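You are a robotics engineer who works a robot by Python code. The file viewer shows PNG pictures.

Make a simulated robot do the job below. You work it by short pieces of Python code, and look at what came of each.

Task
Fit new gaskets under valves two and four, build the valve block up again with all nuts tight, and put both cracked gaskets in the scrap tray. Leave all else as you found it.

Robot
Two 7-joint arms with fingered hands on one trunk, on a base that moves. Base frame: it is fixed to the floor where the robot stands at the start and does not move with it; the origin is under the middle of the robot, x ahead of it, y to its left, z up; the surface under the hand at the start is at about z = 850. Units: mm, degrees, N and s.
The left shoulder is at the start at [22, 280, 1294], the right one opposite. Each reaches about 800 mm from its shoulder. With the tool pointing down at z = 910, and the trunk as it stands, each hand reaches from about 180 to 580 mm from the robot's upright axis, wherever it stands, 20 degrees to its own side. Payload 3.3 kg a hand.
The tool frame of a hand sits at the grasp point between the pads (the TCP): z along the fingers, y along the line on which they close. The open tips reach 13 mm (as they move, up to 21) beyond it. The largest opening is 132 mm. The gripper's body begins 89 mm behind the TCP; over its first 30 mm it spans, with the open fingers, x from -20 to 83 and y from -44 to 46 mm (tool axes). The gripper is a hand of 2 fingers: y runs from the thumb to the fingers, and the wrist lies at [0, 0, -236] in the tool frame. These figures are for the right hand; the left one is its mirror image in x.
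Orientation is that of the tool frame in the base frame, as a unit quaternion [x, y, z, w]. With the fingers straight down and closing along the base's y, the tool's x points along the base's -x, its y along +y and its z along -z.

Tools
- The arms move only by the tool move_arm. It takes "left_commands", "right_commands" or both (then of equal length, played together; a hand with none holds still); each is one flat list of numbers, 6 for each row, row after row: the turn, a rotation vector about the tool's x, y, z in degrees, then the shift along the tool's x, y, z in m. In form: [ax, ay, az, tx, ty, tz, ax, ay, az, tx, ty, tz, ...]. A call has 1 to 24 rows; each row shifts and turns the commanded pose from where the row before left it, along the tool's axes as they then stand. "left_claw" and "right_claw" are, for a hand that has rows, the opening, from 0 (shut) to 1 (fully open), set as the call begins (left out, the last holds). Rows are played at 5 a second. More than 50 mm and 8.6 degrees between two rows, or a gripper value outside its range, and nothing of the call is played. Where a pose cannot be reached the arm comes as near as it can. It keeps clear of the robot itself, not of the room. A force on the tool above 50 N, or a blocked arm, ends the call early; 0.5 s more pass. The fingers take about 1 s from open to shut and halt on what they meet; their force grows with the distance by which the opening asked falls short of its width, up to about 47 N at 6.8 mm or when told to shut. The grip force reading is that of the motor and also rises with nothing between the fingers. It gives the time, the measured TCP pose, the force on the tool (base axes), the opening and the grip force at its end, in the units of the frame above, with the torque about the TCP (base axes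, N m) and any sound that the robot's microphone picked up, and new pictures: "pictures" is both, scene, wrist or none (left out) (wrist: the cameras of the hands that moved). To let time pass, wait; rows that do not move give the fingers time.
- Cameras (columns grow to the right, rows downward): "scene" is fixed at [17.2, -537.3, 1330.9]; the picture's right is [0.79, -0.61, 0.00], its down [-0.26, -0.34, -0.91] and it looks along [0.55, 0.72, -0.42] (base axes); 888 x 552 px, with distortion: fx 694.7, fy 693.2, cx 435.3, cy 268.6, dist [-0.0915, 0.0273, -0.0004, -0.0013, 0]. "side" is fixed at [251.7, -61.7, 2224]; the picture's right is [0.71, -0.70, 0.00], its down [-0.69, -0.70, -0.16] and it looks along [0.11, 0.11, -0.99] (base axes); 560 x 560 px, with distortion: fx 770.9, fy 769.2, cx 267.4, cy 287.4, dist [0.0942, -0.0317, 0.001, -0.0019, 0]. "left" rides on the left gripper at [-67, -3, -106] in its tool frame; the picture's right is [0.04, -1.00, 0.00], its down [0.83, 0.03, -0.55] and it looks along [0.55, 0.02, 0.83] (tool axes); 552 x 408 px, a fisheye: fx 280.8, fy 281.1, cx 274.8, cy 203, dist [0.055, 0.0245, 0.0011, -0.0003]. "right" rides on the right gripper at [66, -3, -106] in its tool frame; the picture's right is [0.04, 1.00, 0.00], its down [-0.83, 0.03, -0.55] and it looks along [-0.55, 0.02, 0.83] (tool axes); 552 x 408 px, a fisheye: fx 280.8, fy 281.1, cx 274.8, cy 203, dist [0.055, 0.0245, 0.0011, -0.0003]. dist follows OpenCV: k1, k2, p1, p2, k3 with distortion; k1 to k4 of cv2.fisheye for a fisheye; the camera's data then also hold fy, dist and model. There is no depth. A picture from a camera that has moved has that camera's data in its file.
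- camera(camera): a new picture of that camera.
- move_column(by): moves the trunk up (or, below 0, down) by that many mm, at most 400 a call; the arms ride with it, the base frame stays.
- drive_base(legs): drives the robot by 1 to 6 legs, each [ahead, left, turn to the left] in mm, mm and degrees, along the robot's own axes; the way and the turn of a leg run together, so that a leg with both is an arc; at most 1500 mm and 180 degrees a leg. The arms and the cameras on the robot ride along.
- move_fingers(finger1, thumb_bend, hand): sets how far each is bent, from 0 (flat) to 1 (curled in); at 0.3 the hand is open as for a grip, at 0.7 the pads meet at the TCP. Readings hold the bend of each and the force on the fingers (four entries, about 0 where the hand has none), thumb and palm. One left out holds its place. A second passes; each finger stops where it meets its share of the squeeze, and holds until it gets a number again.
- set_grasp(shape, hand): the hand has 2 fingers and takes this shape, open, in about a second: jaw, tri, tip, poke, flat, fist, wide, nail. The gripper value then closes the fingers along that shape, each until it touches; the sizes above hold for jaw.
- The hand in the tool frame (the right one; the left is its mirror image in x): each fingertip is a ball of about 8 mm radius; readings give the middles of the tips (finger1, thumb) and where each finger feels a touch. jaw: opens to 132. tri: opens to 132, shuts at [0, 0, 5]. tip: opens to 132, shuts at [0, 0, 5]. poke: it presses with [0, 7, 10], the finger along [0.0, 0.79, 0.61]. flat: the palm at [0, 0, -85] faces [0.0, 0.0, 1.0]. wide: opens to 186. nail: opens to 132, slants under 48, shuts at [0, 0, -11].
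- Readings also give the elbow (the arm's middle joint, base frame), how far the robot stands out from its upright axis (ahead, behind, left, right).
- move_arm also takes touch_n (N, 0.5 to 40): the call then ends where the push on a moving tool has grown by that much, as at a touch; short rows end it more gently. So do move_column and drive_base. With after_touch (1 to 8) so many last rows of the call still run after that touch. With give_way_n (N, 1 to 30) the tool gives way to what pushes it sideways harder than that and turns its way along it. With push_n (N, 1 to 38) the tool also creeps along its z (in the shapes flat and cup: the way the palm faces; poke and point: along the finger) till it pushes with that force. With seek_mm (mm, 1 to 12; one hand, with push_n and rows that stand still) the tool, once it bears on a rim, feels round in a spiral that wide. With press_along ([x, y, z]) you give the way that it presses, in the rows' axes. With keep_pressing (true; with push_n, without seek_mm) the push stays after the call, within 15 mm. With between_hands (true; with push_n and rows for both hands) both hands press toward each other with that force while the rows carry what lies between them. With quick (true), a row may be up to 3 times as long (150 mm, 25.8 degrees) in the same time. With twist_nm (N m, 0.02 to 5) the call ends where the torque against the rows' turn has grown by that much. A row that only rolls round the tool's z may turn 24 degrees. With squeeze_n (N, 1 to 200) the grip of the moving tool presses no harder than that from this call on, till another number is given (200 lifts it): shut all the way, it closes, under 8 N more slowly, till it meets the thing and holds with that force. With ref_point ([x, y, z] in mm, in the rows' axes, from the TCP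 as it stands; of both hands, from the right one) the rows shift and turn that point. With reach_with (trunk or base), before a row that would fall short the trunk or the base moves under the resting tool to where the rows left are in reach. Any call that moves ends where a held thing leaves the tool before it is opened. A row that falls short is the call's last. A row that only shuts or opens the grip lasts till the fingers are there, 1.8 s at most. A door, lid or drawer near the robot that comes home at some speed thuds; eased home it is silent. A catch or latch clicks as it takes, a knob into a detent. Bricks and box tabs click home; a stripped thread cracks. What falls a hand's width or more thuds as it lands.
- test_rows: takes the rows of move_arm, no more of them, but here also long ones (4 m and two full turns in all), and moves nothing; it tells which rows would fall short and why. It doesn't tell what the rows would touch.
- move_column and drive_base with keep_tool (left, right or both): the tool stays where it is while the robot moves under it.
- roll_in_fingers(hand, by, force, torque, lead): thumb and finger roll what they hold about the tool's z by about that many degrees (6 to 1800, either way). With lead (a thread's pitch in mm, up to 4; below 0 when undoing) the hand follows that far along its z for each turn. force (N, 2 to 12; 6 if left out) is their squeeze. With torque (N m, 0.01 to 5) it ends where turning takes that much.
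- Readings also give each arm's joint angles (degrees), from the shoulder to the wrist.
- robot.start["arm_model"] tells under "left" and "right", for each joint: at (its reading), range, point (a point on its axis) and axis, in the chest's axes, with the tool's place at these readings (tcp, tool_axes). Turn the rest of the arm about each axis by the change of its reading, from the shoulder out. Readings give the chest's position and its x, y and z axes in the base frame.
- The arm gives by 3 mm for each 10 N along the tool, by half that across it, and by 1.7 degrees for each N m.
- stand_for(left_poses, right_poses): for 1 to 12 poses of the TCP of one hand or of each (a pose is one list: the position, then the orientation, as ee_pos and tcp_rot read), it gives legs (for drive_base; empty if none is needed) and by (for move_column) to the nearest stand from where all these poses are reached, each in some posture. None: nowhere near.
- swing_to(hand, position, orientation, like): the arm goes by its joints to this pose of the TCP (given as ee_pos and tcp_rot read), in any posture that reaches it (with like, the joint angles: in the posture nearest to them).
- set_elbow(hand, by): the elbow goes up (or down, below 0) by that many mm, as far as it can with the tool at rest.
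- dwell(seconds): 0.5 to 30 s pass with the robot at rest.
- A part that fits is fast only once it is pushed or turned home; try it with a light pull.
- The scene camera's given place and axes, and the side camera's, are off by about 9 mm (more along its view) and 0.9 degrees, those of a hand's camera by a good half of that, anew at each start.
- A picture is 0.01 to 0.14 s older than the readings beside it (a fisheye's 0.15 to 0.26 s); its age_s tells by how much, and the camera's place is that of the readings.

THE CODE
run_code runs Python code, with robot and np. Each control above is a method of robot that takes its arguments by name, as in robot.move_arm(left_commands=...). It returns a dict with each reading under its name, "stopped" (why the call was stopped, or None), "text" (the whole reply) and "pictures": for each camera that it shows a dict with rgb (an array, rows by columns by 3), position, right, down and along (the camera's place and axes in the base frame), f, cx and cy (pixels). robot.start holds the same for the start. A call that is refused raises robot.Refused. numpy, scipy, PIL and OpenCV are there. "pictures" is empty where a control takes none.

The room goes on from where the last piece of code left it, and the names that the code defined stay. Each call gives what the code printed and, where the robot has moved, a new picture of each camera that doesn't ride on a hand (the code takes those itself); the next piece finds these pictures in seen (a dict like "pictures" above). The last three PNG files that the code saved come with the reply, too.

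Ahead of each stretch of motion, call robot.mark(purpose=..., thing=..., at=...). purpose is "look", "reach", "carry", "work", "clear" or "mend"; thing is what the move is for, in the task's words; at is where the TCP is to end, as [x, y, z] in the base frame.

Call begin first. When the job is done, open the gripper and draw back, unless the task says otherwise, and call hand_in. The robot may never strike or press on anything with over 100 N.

Request:
begin()

```text
The code runs in /workdir/runs/start0.
t: 0.0
left_ee_pos: [391.4, 121.9, 1154.7]
left_tcp_rot: [0.0, 1.0, 0.0, 0.0]
left_contact_force: [0.2, 0.1, 0.2]
left_moment: [-0.02, 0.01, 0.01]
left_finger_gap: 132.1
left_finger_force: 0.1
left_shape: jaw
left_bend: [0.3, 0.3]
left_finger forces: [0.0, 0.0, 0.0, 0.0, 0.0, 0.0]
left_fingertips: [[-0.5, 73.7, 6.0], [-0.5, -75.1, 5.9]]
left_joint angles: [136.8, 5.2, -123.1, 92.7, -60.0, 44.7, -94.1]
left_elbow: [231.5, 281.0, 1495.1]
right_ee_pos: [364.1, -186.6, 1091.7]
right_tcp_rot: [0.0, 1.0, 0.0, 0.001]
right_contact_force: [0.6, -0.5, -0.1]
right_moment: [-0.04, 0.03, -0.04]
right_finger_gap: 131.9
right_finger_force: 0.0
right_shape: jaw
right_bend: [0.3, 0.3]
right_finger forces: [0.0, 0.0, 0.0, 0.0, 0.0, 0.0]
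right_fingertips: [[0.2, 73.7, 5.0], [0.8, -73.8, 5.1]]
right_joint angles: [130.4, 19.4, -122.4, 110.7, -60.6, 28.9, 88.1]
right_elbow: [248.6, -354.6, 1463.2]
trunk travel left (down, up): [-575.0, 186.0]
robot x, y, heading: [-1.9, -1.2, 0.3]
stands out: [482.0, 280.0, 347.0, 421.0]
chest position: [6.6, -1.9, 1293.2]
chest axes: [[0.9999, 0.0, -0.0111], [0.0, 1.0, 0.0004], [0.0111, -0.0004, 0.9999]]
at 0 s; pictures: scene, side
```

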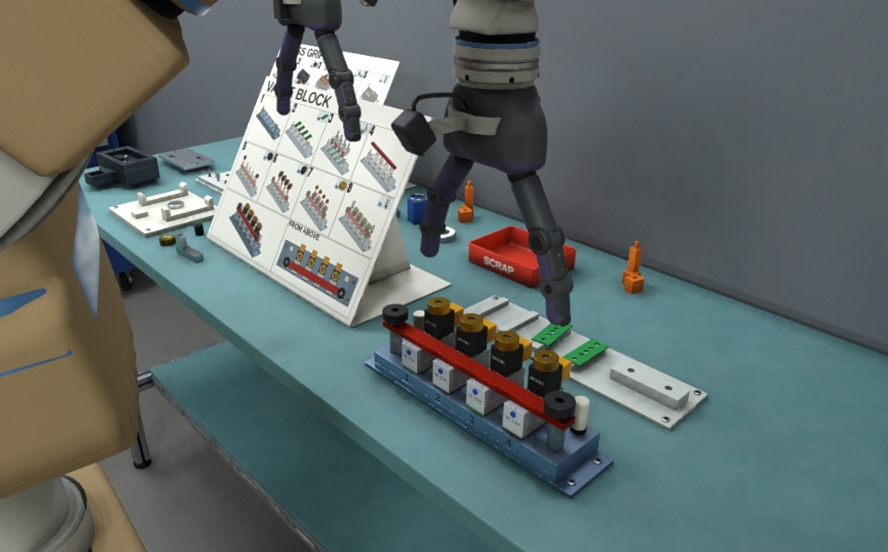

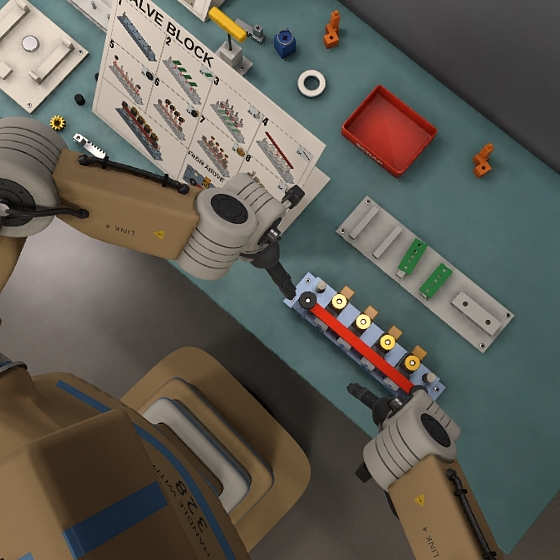

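```python
import numpy as np, cv2, json
from PIL import Image
print(robot.start.keys())
P={}
for c in ['scene','side','left','right']:
    r=robot.camera(camera=c)
    P[c]=r['pictures'][c]
    print(c,{k:v for k,v in P[c].items() if k!='rgb'})
def crop(img,box,s,name):
    im=Image.fromarray(img).crop(box); im=im.resize((int(im.width*s),int(im.height*s)),Image.LANCZOS); im.save(name)
crop(P['scene']['rgb'],(190,30,450,340),4,'a.png')
crop(P['left']['rgb'],(0,0,552,408),2,'b.png')
crop(P['right']['rgb'],(0,0,552,408),2,'c.png')
print(robot.start['arm_model'])
```

```text
dict_keys(['stopped', 'text', 't', 'left_ee_pos', 'left_tcp_rot', 'left_contact_force', 'left_moment', 'left_finger_gap', 'left_finger_force', 'left_shape', 'left_bend', 'left_finger forces', 'left_fingertips', 'left_joint angles', 'left_elbow', 'right_ee_pos', 'right_tcp_rot', 'right_contact_force', 'right_moment', 'right_finger_gap', 'right_finger_force', 'right_shape', 'right_bend', 'right_finger forces', 'right_fingertips', 'right_joint angles', 'right_elbow', 'trunk travel left (down, up)', 'robot x, y, heading', 'stands out', 'chest position', 'chest axes', 'pictures', 'arm_model'])
scene {'position': array([  17.2, -537.3, 1330.9]), 'right': array([ 0.7918, -0.6108,  0.    ]), 'down': array([-0.2588, -0.3354, -0.9058]), 'along': array([ 0.5533,  0.7172, -0.4236]), 'f': 694.7, 'cx': 435.3, 'cy': 268.6, 'fy': 693.2, 'dist': array([-0.0915,  0.0273, -0.0004, -0.0013,  0.    ]), 'model': 'radial', 'age_s': 0.117}
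side {'position': array([ 251.7,  -61.7, 2224. ]), 'right': array([ 0.7113, -0.7028,  0.    ]), 'down': array([-0.6941, -0.7025, -0.1575]), 'along': array([ 0.1107,  0.112 , -0.9875]), 'f': 770.9, 'cx': 267.4, 'cy': 287.4, 'fy': 769.2, 'dist': array([ 0.0942, -0.0317,  0.001 , -0.0019,  0.    ]), 'model': 'radial', 'age_s': 0.12}
left {'position': array([ 457.8,  118. , 1261.2]), 'right': array([-4.060e-02, -9.992e-01,  5.000e-04]), 'down': array([-0.8315,  0.0341,  0.5546]), 'along': array([-0.5541,  0.0221, -0.8322]), 'f': 280.8, 'cx': 274.8, 'cy': 203.0, 'fy': 281.1, 'dist': array([ 0.055 ,  0.0245,  0.0011, -0.0003]), 'model': 'fisheye', 'age_s': 0.168}
right {'position': array([ 296.9, -188.6, 1198. ]), 'right': array([-0.0397,  0.9992,  0.0017]), 'down': array([0.8334, 0.0322, 0.5517]), 'along': array([ 0.5513,  0.0233, -0.834 ]), 'f': 280.8, 'cx': 274.8, 'cy': 203.0, 'fy': 281.1, 'dist': array([ 0.055 ,  0.0245,  0.0011, -0.0003]), 'model': 'fisheye', 'age_s': 0.192}
{'left': {'at': [136.84, 5.19, -123.06, 92.7, -59.95, 44.71, -94.13], 'range': [[-66.0, 170.0], [-23.0, 147.0], [-147.0, 147.0], [2.0, 144.0], [-84.0, 84.0], [-115.0, 115.0], [-172.0, 172.0]], 'point': [[15.2, 214.7, 0.8], [15.2, 280.8, 0.8], [74.4, 288.7, 64.5], [225.5, 283.6, 204.1], [328.2, 119.1, 155.1], [378.5, 122.6, 105.4], [379.3, 122.6, 50.4]], 'axis': [[0.0, -1.0, 0.0004], [-0.732, 0.0003, 0.6814], [-0.6786, -0.0908, -0.7289], [0.5798, 0.543, -0.6074], [-0.699, -0.0513, -0.7132], [-0.0719, 0.9974, -0.0013], [-0.0138, 0.0003, 0.9999]], 'slides': [False, False, False, False, False, False, False], 'tcp': [381.8, 122.6, -130.9], 'tool_axes': [[-0.9999, 0.0, -0.0138], [0.0, 1.0, -0.0003], [0.0138, -0.0003, -0.9999]]}, 'right': {'at': [130.38, 19.41, -122.39, 110.7, -60.59, 28.85, 88.08], 'range':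 [[-66.0, 170.0], [-23.0, 147.0], [-147.0, 147.0], [2.0, 144.0], [-84.0, 84.0], [-115.0, 115.0], [-172.0, 172.0]], 'point': [[15.2, -213.6, 1.0], [15.2, -279.7, 1.1], [77.7, -308.7, 54.7], [239.6, -353.8, 173.5], [318.1, -183.9, 102.9], [353.1, -185.1, 41.4], [353.9, -185.1, -13.6]], 'axis': [[0.0, -1.0, 0.0004], [0.6507, -0.0003, -0.7593], [0.7162, -0.3321, 0.6138], [-0.4143, 0.5055, 0.7568], [0.8685, -0.0292, 0.4949], [0.0337, 0.9994, -0.0003], [0.0141, -0.0008, -0.9999]], 'slides': [False, False, False, False, False, False, False], 'tcp': [356.4, -185.3, -194.9], 'tool_axes': [[-0.9999, 0.0002, -0.0141], [0.0002, 1.0, -0.0008], [0.0141, -0.0008, -0.9999]]}}
at 0 s; pictures: a.png, b.png, c.png
```

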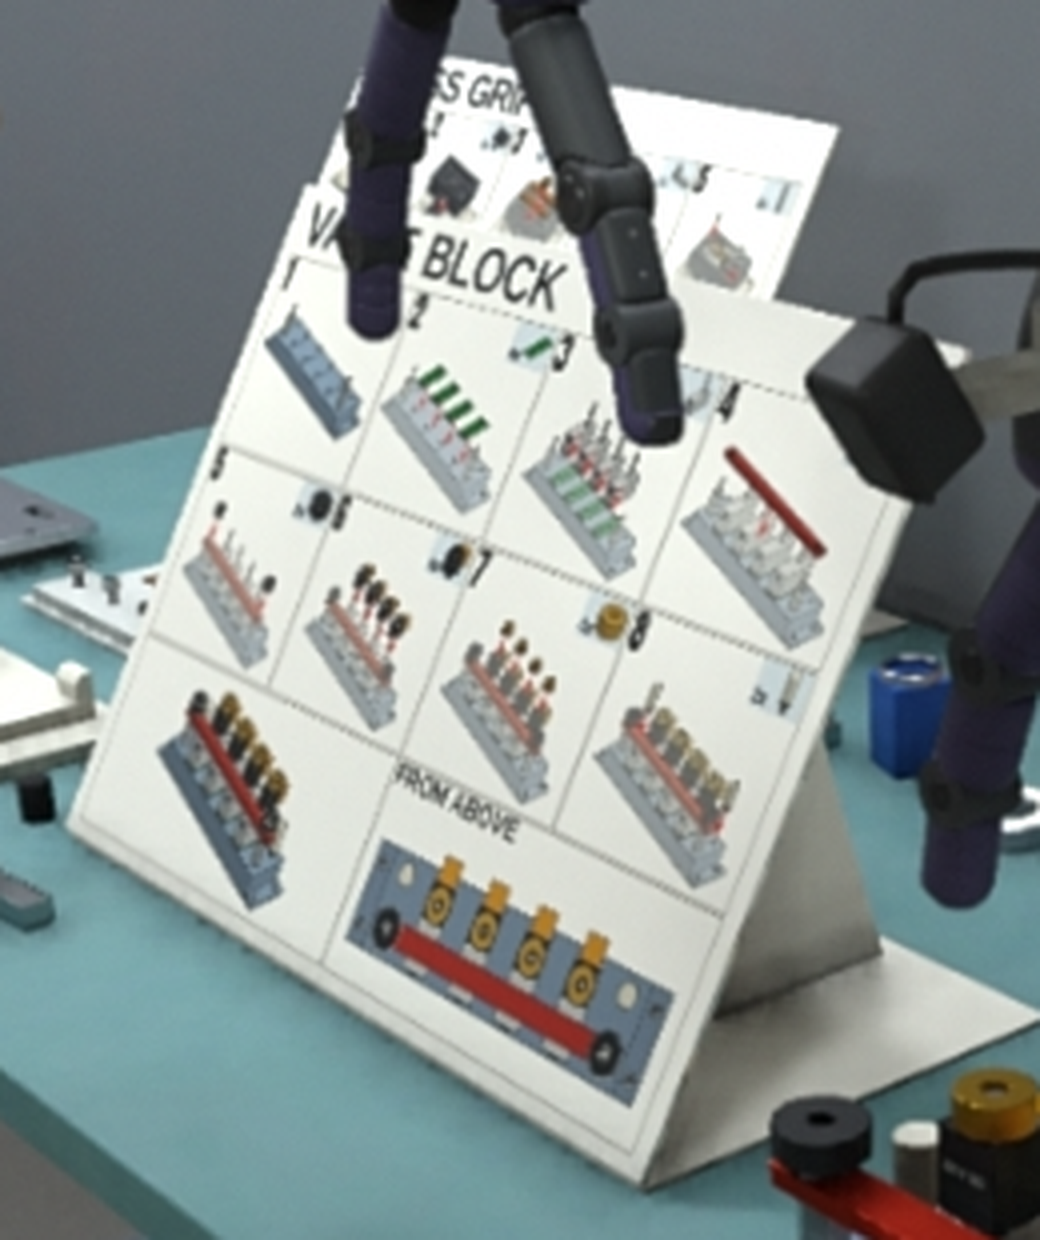

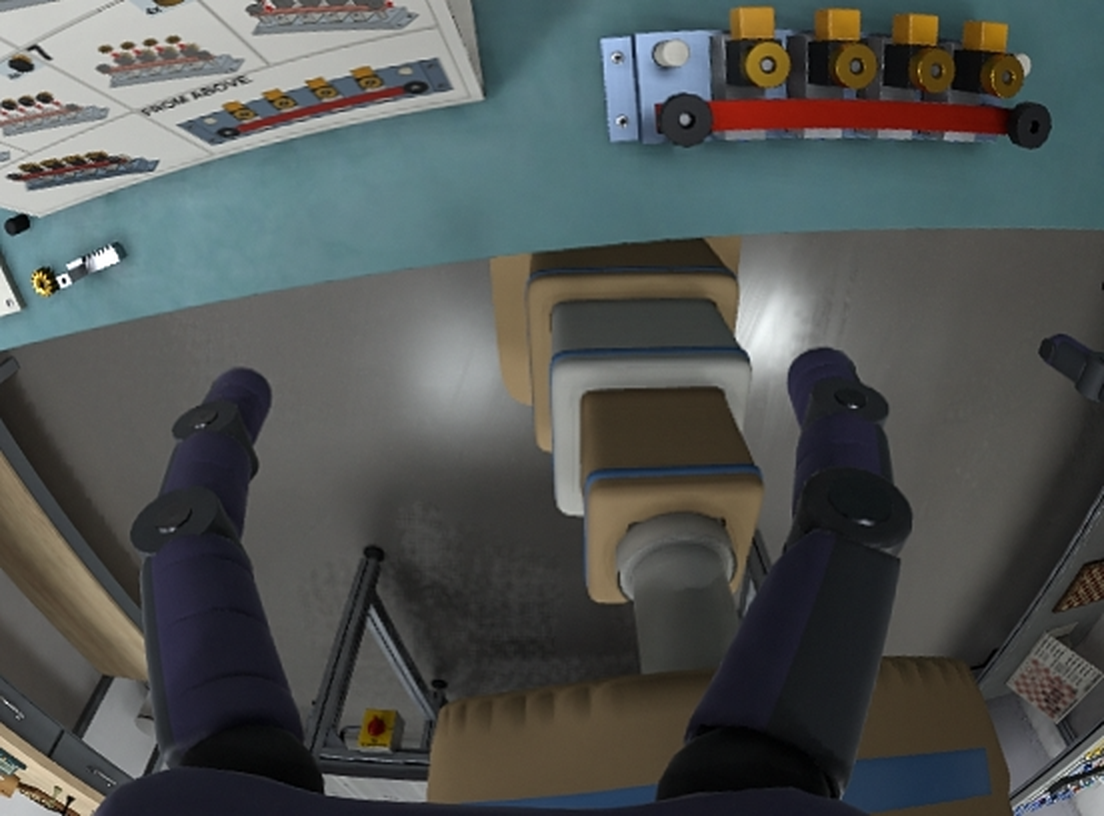

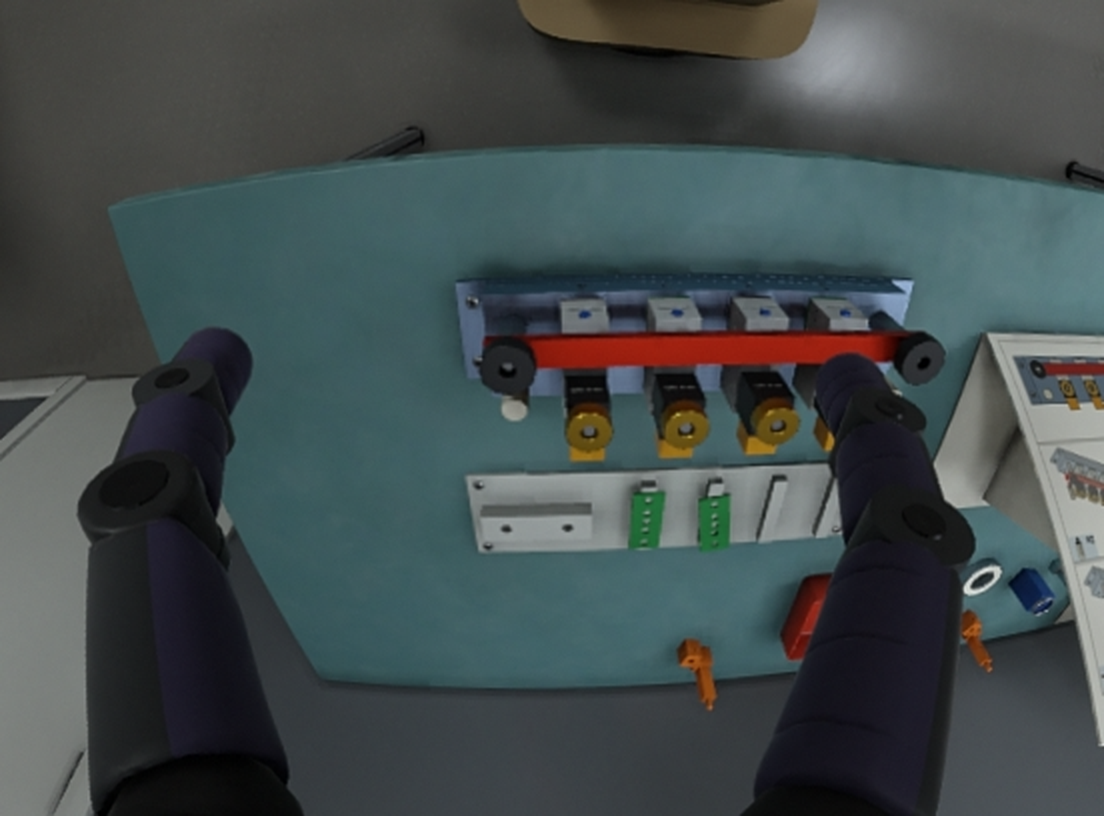

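```python
def multi(cam,n=8):
    L=[robot.camera(camera=cam)['pictures'][cam] for i in range(n)]
    p=dict(L[0]); p['rgb']=np.mean([l['rgb'].astype(float) for l in L],0).round().astype(np.uint8); return p
P={c:multi(c) for c in ['scene','side','left','right']}
P0=dict(P)
crop(P['scene']['rgb'],(350,280,630,510),5,'a.png')
crop(P['side']['rgb'],(270,180,530,420),5,'b.png')
crop(P['right']['rgb'],(215,120,485,290),5,'c.png')
```

```text
at 0 s; pictures: a.png, b.png, c.png
```

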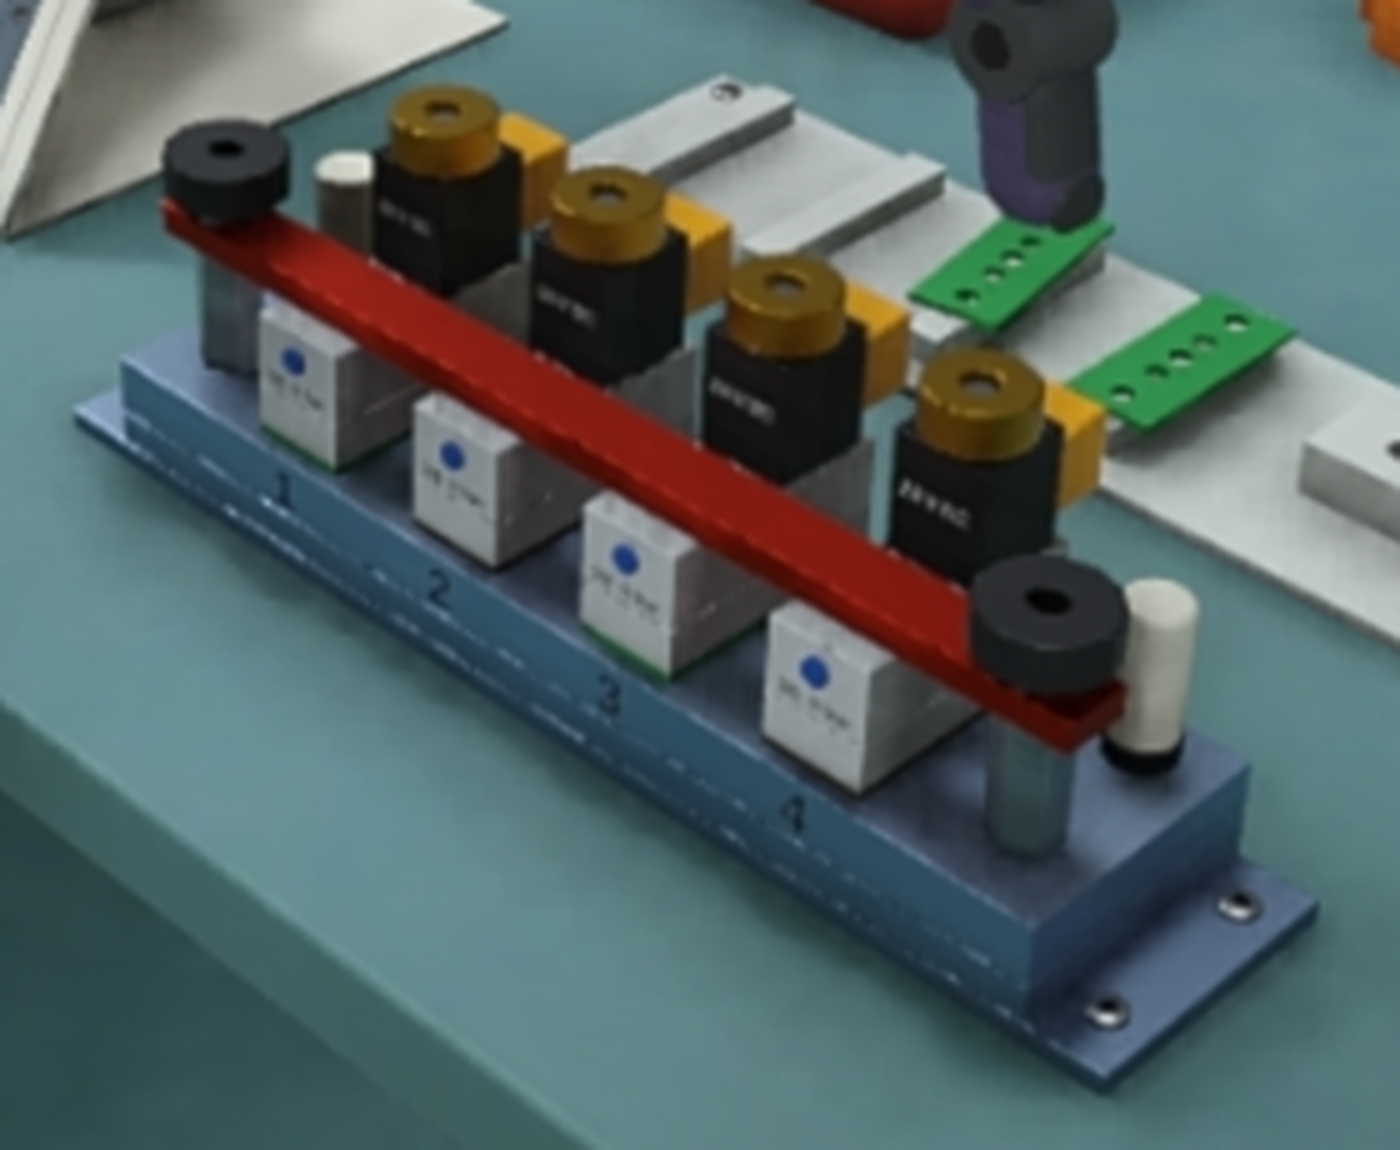

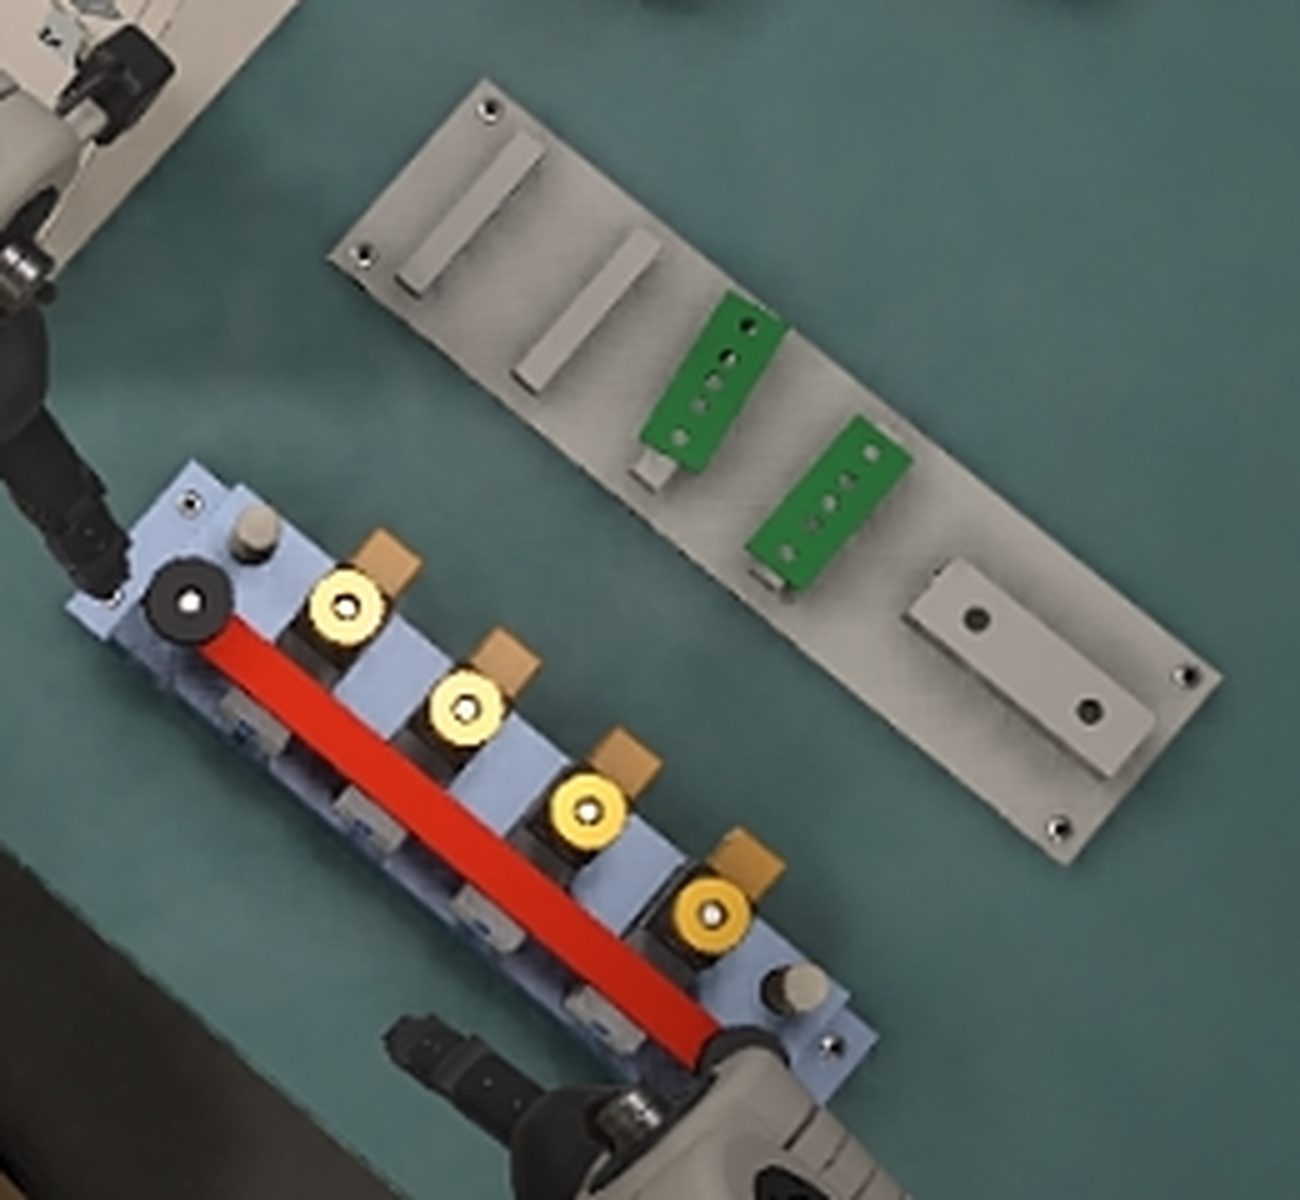

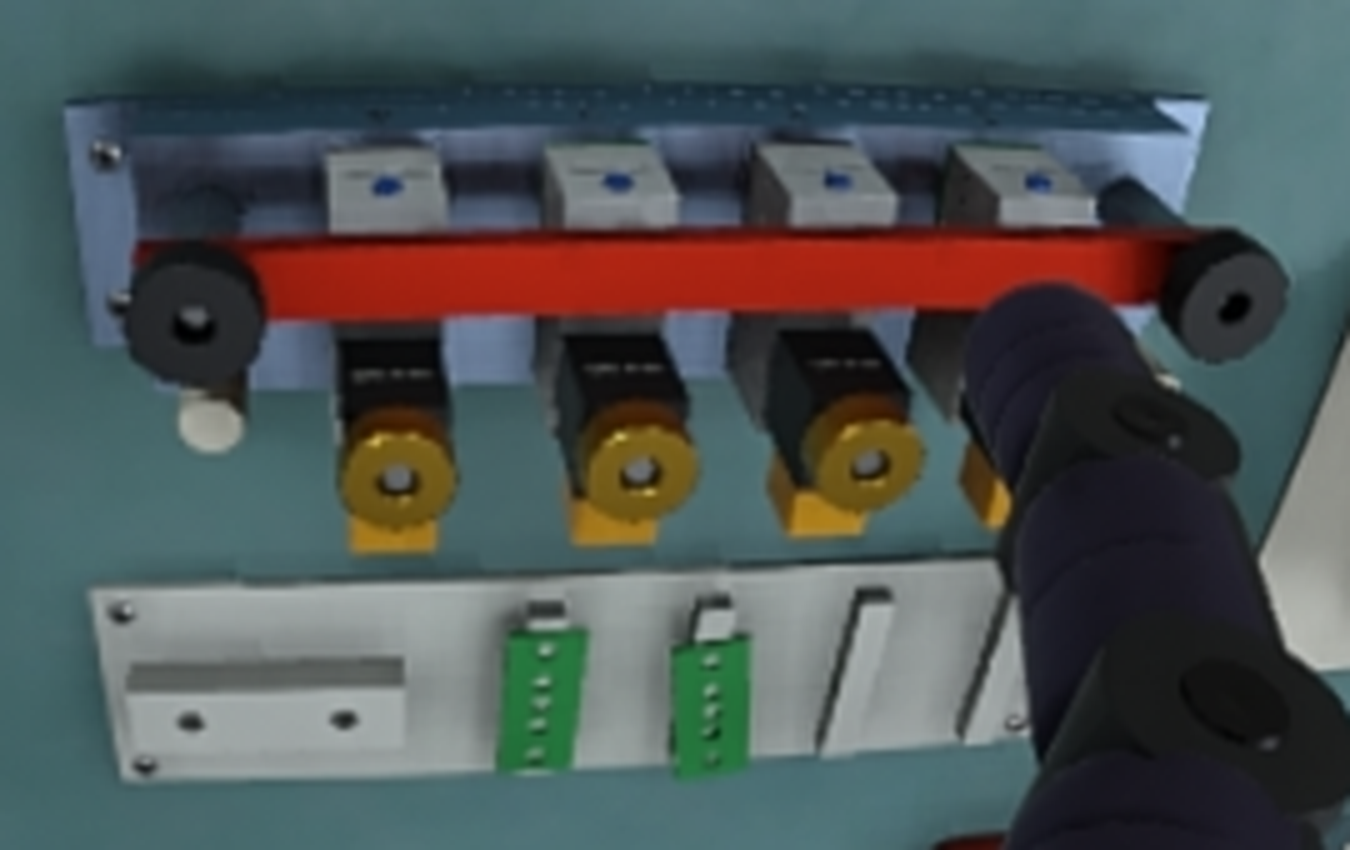

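```python
from scipy.spatial.transform import Rotation as R
from scipy.optimize import least_squares
def KD(p):
    return np.array([[p['f'],0,p['cx']],[0,p['fy'],p['cy']],[0,0,1.]]),np.array(p['dist'],float)
def camR(p):
    M=np.array([p['right'],p['down'],p['along']],float)
    u,s,vt=np.linalg.svd(M); return u@vt
def proj(p,X):
    X=np.atleast_2d(np.array(X,float)); Xc=(X-p['position'])@camR(p).T
    K,D=KD(p)
    if p['model']=='fisheye':
        r=np.hypot(Xc[:,0],Xc[:,1]); th=np.arctan2(r,Xc[:,2])
        td=th*(1+D[0]*th**2+D[1]*th**4+D[2]*th**6+D[3]*th**8)
        s=td/np.maximum(r,1e-9)
        return np.stack([K[0,0]*Xc[:,0]*s+K[0,2],K[1,1]*Xc[:,1]*s+K[1,2]],1)
    uv,_=cv2.projectPoints(Xc,np.zeros(3),np.zeros(3),K,D); return uv[:,0]
def ray(p,uv):
    uv=np.atleast_2d(np.array(uv,float)); K,D=KD(p)
    if p['model']=='fisheye':
        x=(uv[:,0]-K[0,2])/K[0,0]; y=(uv[:,1]-K[1,2])/K[1,1]; td=np.hypot(x,y); th=td.copy()
        for i in range(20):
            th=th-(th*(1+D[0]*th**2+D[1]*th**4+D[2]*th**6+D[3]*th**8)-td)/(1+3*D[0]*th**2+5*D[1]*th**4+7*D[2]*th**6+9*D[3]*th**8)
        s=np.sin(th)/np.maximum(td,1e-9); d=np.stack([x*s,y*s,np.cos(th)],1)
    else:
        n=cv2.undistortPoints(uv[:,None],K,D)[:,0]; d=np.c_[n,np.ones(len(n))]; d/=np.linalg.norm(d,axis=1)[:,None]
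    return d@camR(p)
def onz(p,uv,z):
    d=ray(p,uv); t=(z-p['position'][2])/d[:,2]; return p['position']+d*t[:,None]
def tri(obs):
    A=np.zeros((3,3)); b=np.zeros(3)
    for p,uv in obs:
        d=ray(p,uv)[0]; M=np.eye(3)-np.outer(d,d); w=1
        A+=M*w; b+=w*M@p['position']
    X=np.linalg.solve(A,b)
    return X,[np.round(proj(p,X)[0]-uv,1) for p,uv in obs]
def un(box,s,u,v): return np.array([box[0]+(u+.5)/s-.5,box[1]+(v+.5)/s-.5])
np.set_printoptions(precision=2,suppress=True,linewidth=160)
crop(P['left']['rgb'],(290,0,540,90),6,'a.png')
src=np.float32([un((190,30),4,*q) for q in [(305,185),(965,350),(645,1185),(68,828)]])
H=cv2.getPerspectiveTransform(src,np.float32([(0,0),(1500,0),(1500,1150),(0,1150)]))
Image.fromarray(cv2.warpPerspective(P['scene']['rgb'],H,(1500,1150),flags=cv2.INTER_CUBIC)).save('b.png')
crop(P['side']['rgb'],(80,0,340,200),5,'c.png')
```

```text
at 0 s; pictures: a.png, b.png, c.png
```

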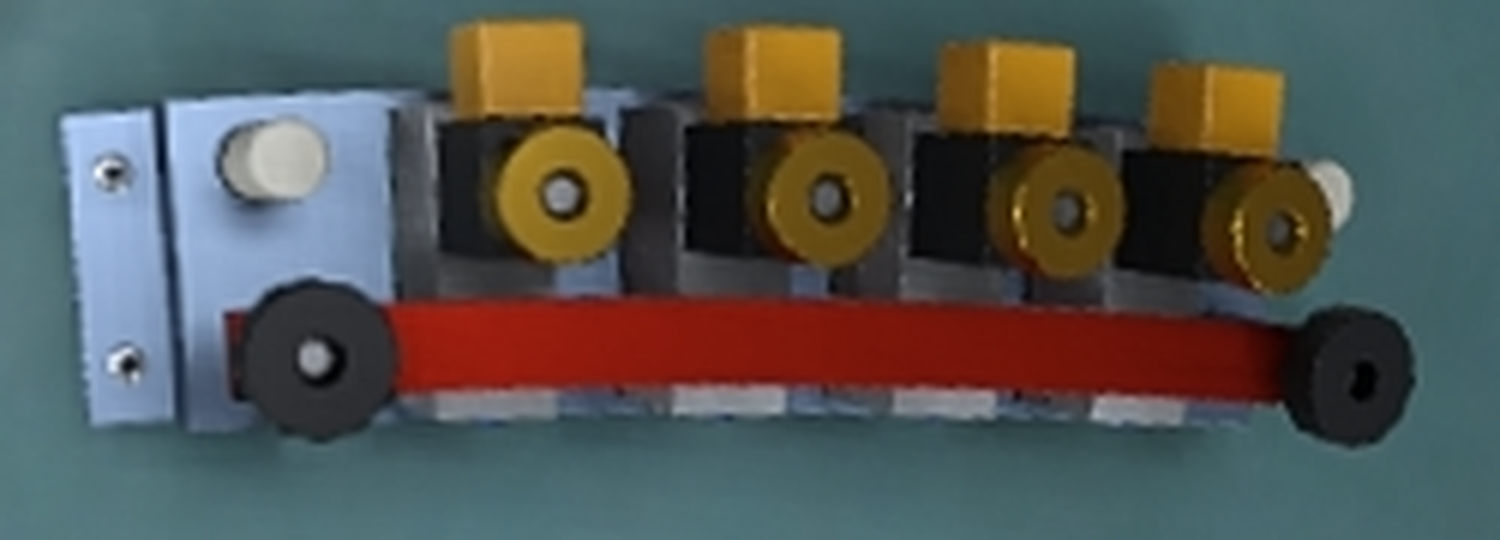

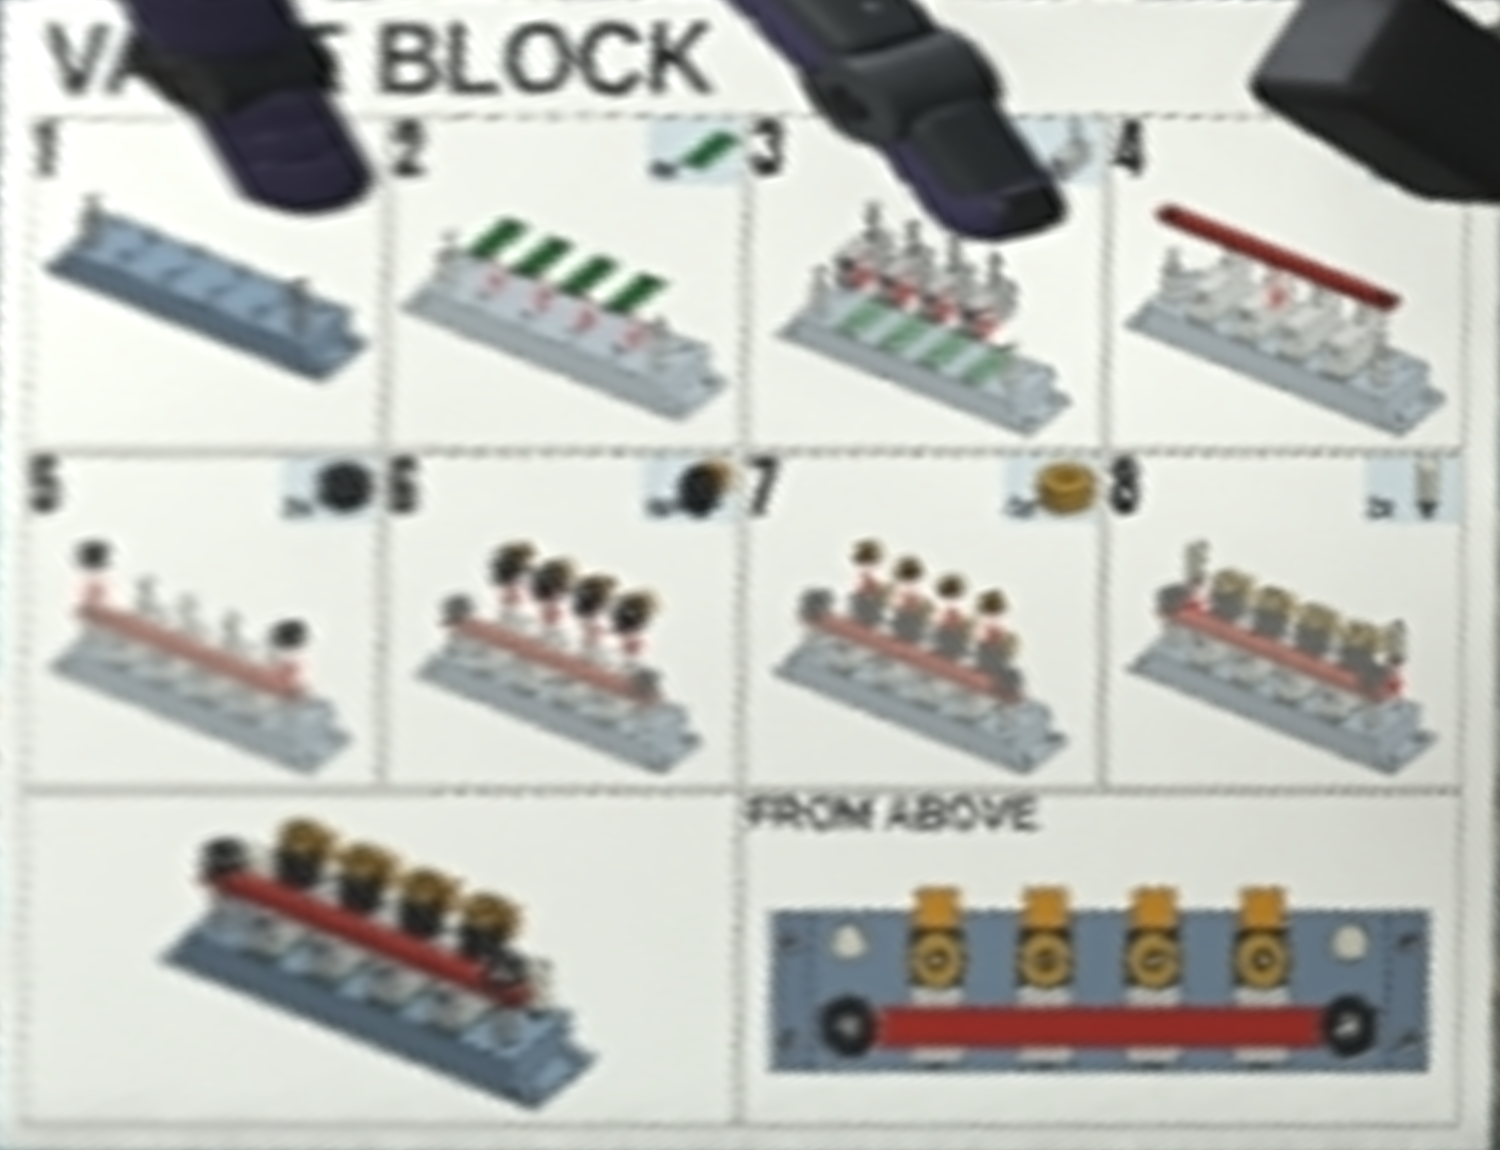

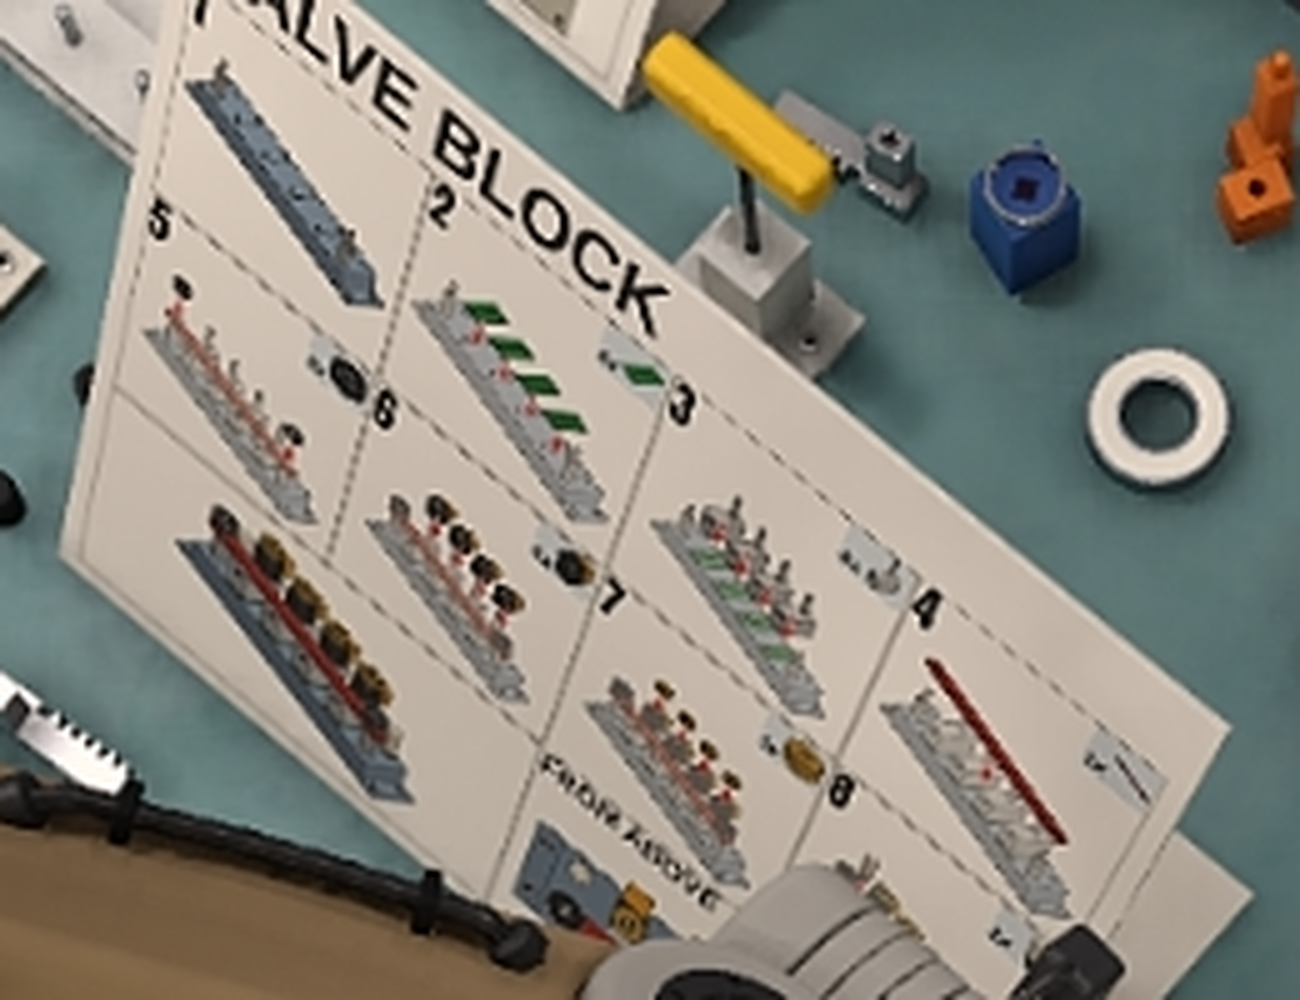

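```python
OBS=[]  # (view name, point name, uv)
VIEWS={}
def addview(name,p,cam,tcp=None,rot=None):
    VIEWS[name]=dict(p=p,cam=cam,tcp=None if tcp is None else np.array(tcp,float),rot=None if rot is None else R.from_quat(rot))
def addobs(view,box,s,d):
    for k,v in d.items(): OBS.append((view,k,un(box,s,*v)))
st=robot.start
addview('scene',P0['scene'],'scene'); addview('side',P0['side'],'side')
addview('L0',P0['left'],'left',st['left_ee_pos'],st['left_tcp_rot']); addview('R0',P0['right'],'right',st['right_ee_pos'],st['right_tcp_rot'])
addobs('scene',(350,280),5,dict(nL=(226,148),c1=(445,108),c2=(608,192),c3=(786,283),c4=(980,381),nR=(1048,599),sL=(345,167),sR=(1161,598),bRf=(1107,1008),bRr=(1239,904),
 pRf=(1103,1075),pRr=(1319,905),pLf=(76,408),kRf=(1031,925),kRr=(1250,765),kLf=(122,357),gA0=(966,294),gA1=(993,272),gA2=(1013,258),gA3=(1033,241),gB0=(1121,393),gB1=(1158,371),gB2=(1181,357),gB3=(1204,343),gB4=(1237,321),tLr=(727,92),
 d1=(293,360),d2=(453,455),d3=(625,559),d4=(814,672)))
addobs('side',(270,180),5,dict(nL=(189,601),c1=(346,606),c2=(466,708),c3=(588,811),c4=(712,914),sL=(256,528),sR=(803,989),bLr=(189,502),bRr=(832,1046),tLr=(490,108),tLf=(363,254),tRr=(1187,675),tRf=(1059,828),
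 gA0=(680,437),gA1=(701,404),gA2=(714,381),gA3=(728,358),gA4=(748,325),gB0=(787,552),gB1=(813,523),gB2=(830,502),gB3=(847,481),gB4=(872,452),hL=(976,619),hR=(1089,711),pRr=(879,1038),pLr=(192,459),pLf=(66,605),kRr=(851,996),kLr=(238,484)))
addobs('R0',(215,120),5,dict(nR=(194,322),nL=(1235,307),c4=(398,478),c3=(640,470),c2=(870,462),sR=(211,424),bRf=(106,154),tRf=(122,611),tRr=(146,766),tLr=(1016,721),hR=(190,721),hL=(344,718),
 gB0=(546,650),gB1=(542,688),gB2=(540,709),gB3=(538,728),gB4=(535,757),gA0=(711,659),gA1=(711,692),gA2=(711,713),gA3=(711,733),gA4=(710,762),pRf=(65,105),pLf=(1209,101),d4=(387,186),d3=(619,183),d2=(838,181),d1=(1039,182)))
addobs('L0',(290,0),6,dict(nL=(322,360),nR=(1362,380),c1=(565,194),c2=(830,196),c3=(1069,212),c4=(1282,232),sL=(286,158),bLr=(113,172),bLf=(126,363),pLr=(61,116),pLf=(90,424),kLr=(164,102),kLf=(190,432)))
addobs('scene',(0,0),1,dict(tRf=(666,419),tRr=(697,395)))
CAL={c:np.zeros(6) for c in ['scene','side','left','right']}
def corr(p,cam,x=None):
    x=CAL[cam] if x is None else x
    M=camR(p); q=dict(p)
    q['position']=p['position']+x[:3]@M
    M2=R.from_rotvec(np.radians(x[3:])).as_matrix().T@M
    q['right'],q['down'],q['along']=M2
    return q
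PTS={}
def bundle(verbose=True,extra=None):
    names=sorted({k for v,k,uv in OBS if len({vv for vv,kk,_ in OBS if kk==k})>=2})
    cams=list(CAL)
    X0=[PTS[k] if k in PTS else tri([(corr(VIEWS[v]['p'],VIEWS[v]['cam']),uv) for v,kk,uv in OBS if kk==k])[0] for k in names]
    x0=np.r_[np.concatenate([CAL[c] for c in cams]),np.ravel(X0)]
    byv={v:([names.index(k) for vv,k,uv in OBS if vv==v and k in names],np.array([uv for vv,k,uv in OBS if vv==v and k in names])) for v in VIEWS}
    def f(x,ret=False):
        X=x[24:].reshape(-1,3); res=[]; out={}
        for v,(ix,uv) in byv.items():
            if not ix: continue
            c=VIEWS[v]['cam']; i=cams.index(c)
            e=proj(corr(VIEWS[v]['p'],c,x[6*i:6*i+6]),X[ix])-uv
            out[v]=e; res.append(e.ravel()/0.4)
        if ret: return out
        for i,c in enumerate(cams):
            s=np.array([5,5,8,.55,.55,.55]) if c in('scene','side') else np.array([3,3,3,.33,.33,.33])
            res.append(x[6*i:6*i+6]/s)
        if extra: res.append(extra({k:X[j] for j,k in enumerate(names)},{c:x[6*i:6*i+6] for i,c in enumerate(cams)}))
        return np.concatenate(res)
    s=least_squares(f,x0,loss='soft_l1',f_scale=2)
    for i,c in enumerate(cams): CAL[c]=s.x[6*i:6*i+6]
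    for j,k in enumerate(names): PTS[k]=s.x[24+3*j:27+3*j]
    if verbose:
        for c in cams: print(c,CAL[c])
        for v,e in f(s.x,True).items():
            print(v,'rms',np.sqrt((e**2).mean()).round(2),[(names[j],ee.round(1)) for j,ee in zip(byv[v][0],e) if np.abs(ee).max()>1])
        for k in names: print(k,PTS[k].round(1),end='; ')
bundle()
```

```text
scene [ 2.39  2.73 -3.41 -0.36  1.21  0.17]
side [-4.32 -2.4  -3.24  0.33 -0.41  0.1 ]
left [ 4.52  3.47 -1.86 -0.15  0.08 -0.  ]
right [ 3.59  0.07  4.74  0.07  0.11 -0.16]
scene rms 0.16 []
side rms 0.16 []
L0 rms 0.12 []
R0 rms 0.25 []
bLr [461.5  68.8 867.1]; bRf [ 441.1 -228.5  859.9]; bRr [ 484.9 -225.1  859.7]; c1 [459.4  -1.1 956.3]; c2 [463.5 -52.9 955.6]; c3 [ 467.2 -104.9  955.6]; c4 [ 471.  -156.6  955.9]; d1 [414.   -3.4 907.5]; d2 [418.3 -55.4 907.3]; d3 [ 422.4 -107.2  907. ]; d4 [ 425.8 -159.6  907.5]; gA0 [601.7 -38.2 870.6]; gA1 [615.7 -35.  870.7]; gA2 [625.5 -32.7 870.3]; gA3 [635.2 -30.5 870.8]; gA4 [649.  -27.3 870.8]; gB0 [598.4 -93.5 869.9]; gB1 [612.9 -92.8 870.7]; gB2 [622.8 -91.9 870.4]; gB3 [632.6 -91.  870. ]; gB4 [646.4 -90.  870.6]; hL [ 627.7 -156.3  872.5]; hR [ 631.7 -206.2  872.1]; kLf [405.2  53.9 883.3]; kLr [476.   59.7 882.5]; kRr [ 497.5 -214.6  882.2]; nL [426.4  38.3 940.5]; nR [ 444.2 -200.7  940.1]; pLf [404.   73.9 859.4]; pLr [474.   79.6 862.9]; pRf [ 428.5 -239.   857.9]; pRr [ 498.7 -234.7  858.2]; sL [463.6  41.7 920.7]; sR [ 482.1 -198.   921.3]; tLr [644.3  95.5 859.6]; tRf [ 597.7 -228.8  858.4]; tRr [ 670.6 -223.2  855.1];
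at 0 s; pictures: none, as the robot has not moved
```

```python
def ortho(p,cam,z,x0,x1,y0,y1,s,grid=20,name=None,frame=None):
    q=corr(p,cam)
    xs=np.arange(x1,x0,-1/s); ys=np.arange(y1,y0,-1/s)
    XX,YY=np.meshgrid(xs,ys,indexing='ij')
    W=np.c_[XX.ravel(),YY.ravel(),np.full(XX.size,z)]
    if frame is not None: W=frame(W)
    uv=proj(q,W).reshape(XX.shape+(2,)).astype(np.float32)
    im=cv2.remap(p['rgb'],uv[...,0],uv[...,1],cv2.INTER_CUBIC)
    if grid:
        ov=im.copy()
        for x in np.arange(np.ceil(x0/grid)*grid,x1,grid):
            r=int(round((x1-x)*s)); cv2.line(ov,(0,r),(im.shape[1],r),(255,255,0),1)
        for y in np.arange(np.ceil(y0/grid)*grid,y1,grid):
            c=int(round((y1-y)*s)); cv2.line(ov,(c,0),(c,im.shape[0]),(255,255,0),1)
        im=cv2.addWeighted(ov,.3,im,.7,0)
        for x in np.arange(np.ceil(x0/grid)*grid,x1,grid): cv2.putText(im,'%g'%x,(2,int((x1-x)*s)-2),0,.4,(255,255,0),1)
        for y in np.arange(np.ceil(y0/grid)*grid,y1,grid): cv2.putText(im,'%g'%y,(int((y1-y)*s)+2,12),0,.4,(255,255,0),1)
    if name: Image.fromarray(im).save(name)
    return im
ortho(P0['side'],'side',853,100,950,-550,400,1.4,50,'a.png')
ortho(P0['scene'],'scene',853,100,950,-550,400,1.4,50,'b.png')
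def down(yaw): return R.from_euler('z',yaw,degrees=True)*R.from_quat([0,1,0,0])
def pose(p,yaw): return [float(v) for v in p]+[float(v) for v in down(yaw).as_quat()]
for nm,kw in dict(
  block=dict(right_poses=[pose([444,-200,935],4),pose([450,-54,885],4),pose([455,-158,885],4)],left_poses=[pose([426,38,935],4)]),
  gask=dict(right_poses=[pose([444,-200,935],4),pose([450,-54,885],4),pose([455,-158,885],4),pose([625,-32,870],13),pose([623,-92,870],4)]),
  gaskL=dict(left_poses=[pose([450,-54,885],4),pose([625,-32,870],13)]),
  scrapL=dict(left_poses=[pose([450,-54,885],4),pose([760,110,900],0)]),
  scrapR=dict(right_poses=[pose([450,-54,885],4),pose([760,110,900],0)])).items():
    r=robot.stand_for(**kw); print(nm,r['text'] if isinstance(r,dict) else r)
```

```text
block legs: [[75.0, 0.0, 0.0]]
by: 0.0
gask legs: [[150.0, 75.0, 0.0], [0.0, 0.0, 15.0]]
by: 0.0
gaskL legs: [[225.0, -75.0, 0.0]]
by: -100.0
scrapL legs: [[225.0, -75.0, 0.0], [0.0, 0.0, -15.0]]
by: -100.0
scrapR legs: [[150.0, 150.0, 0.0], [0.0, 0.0, 60.0]]
by: 100.0
at 0 s; pictures: scene, side, a.png, b.png
```

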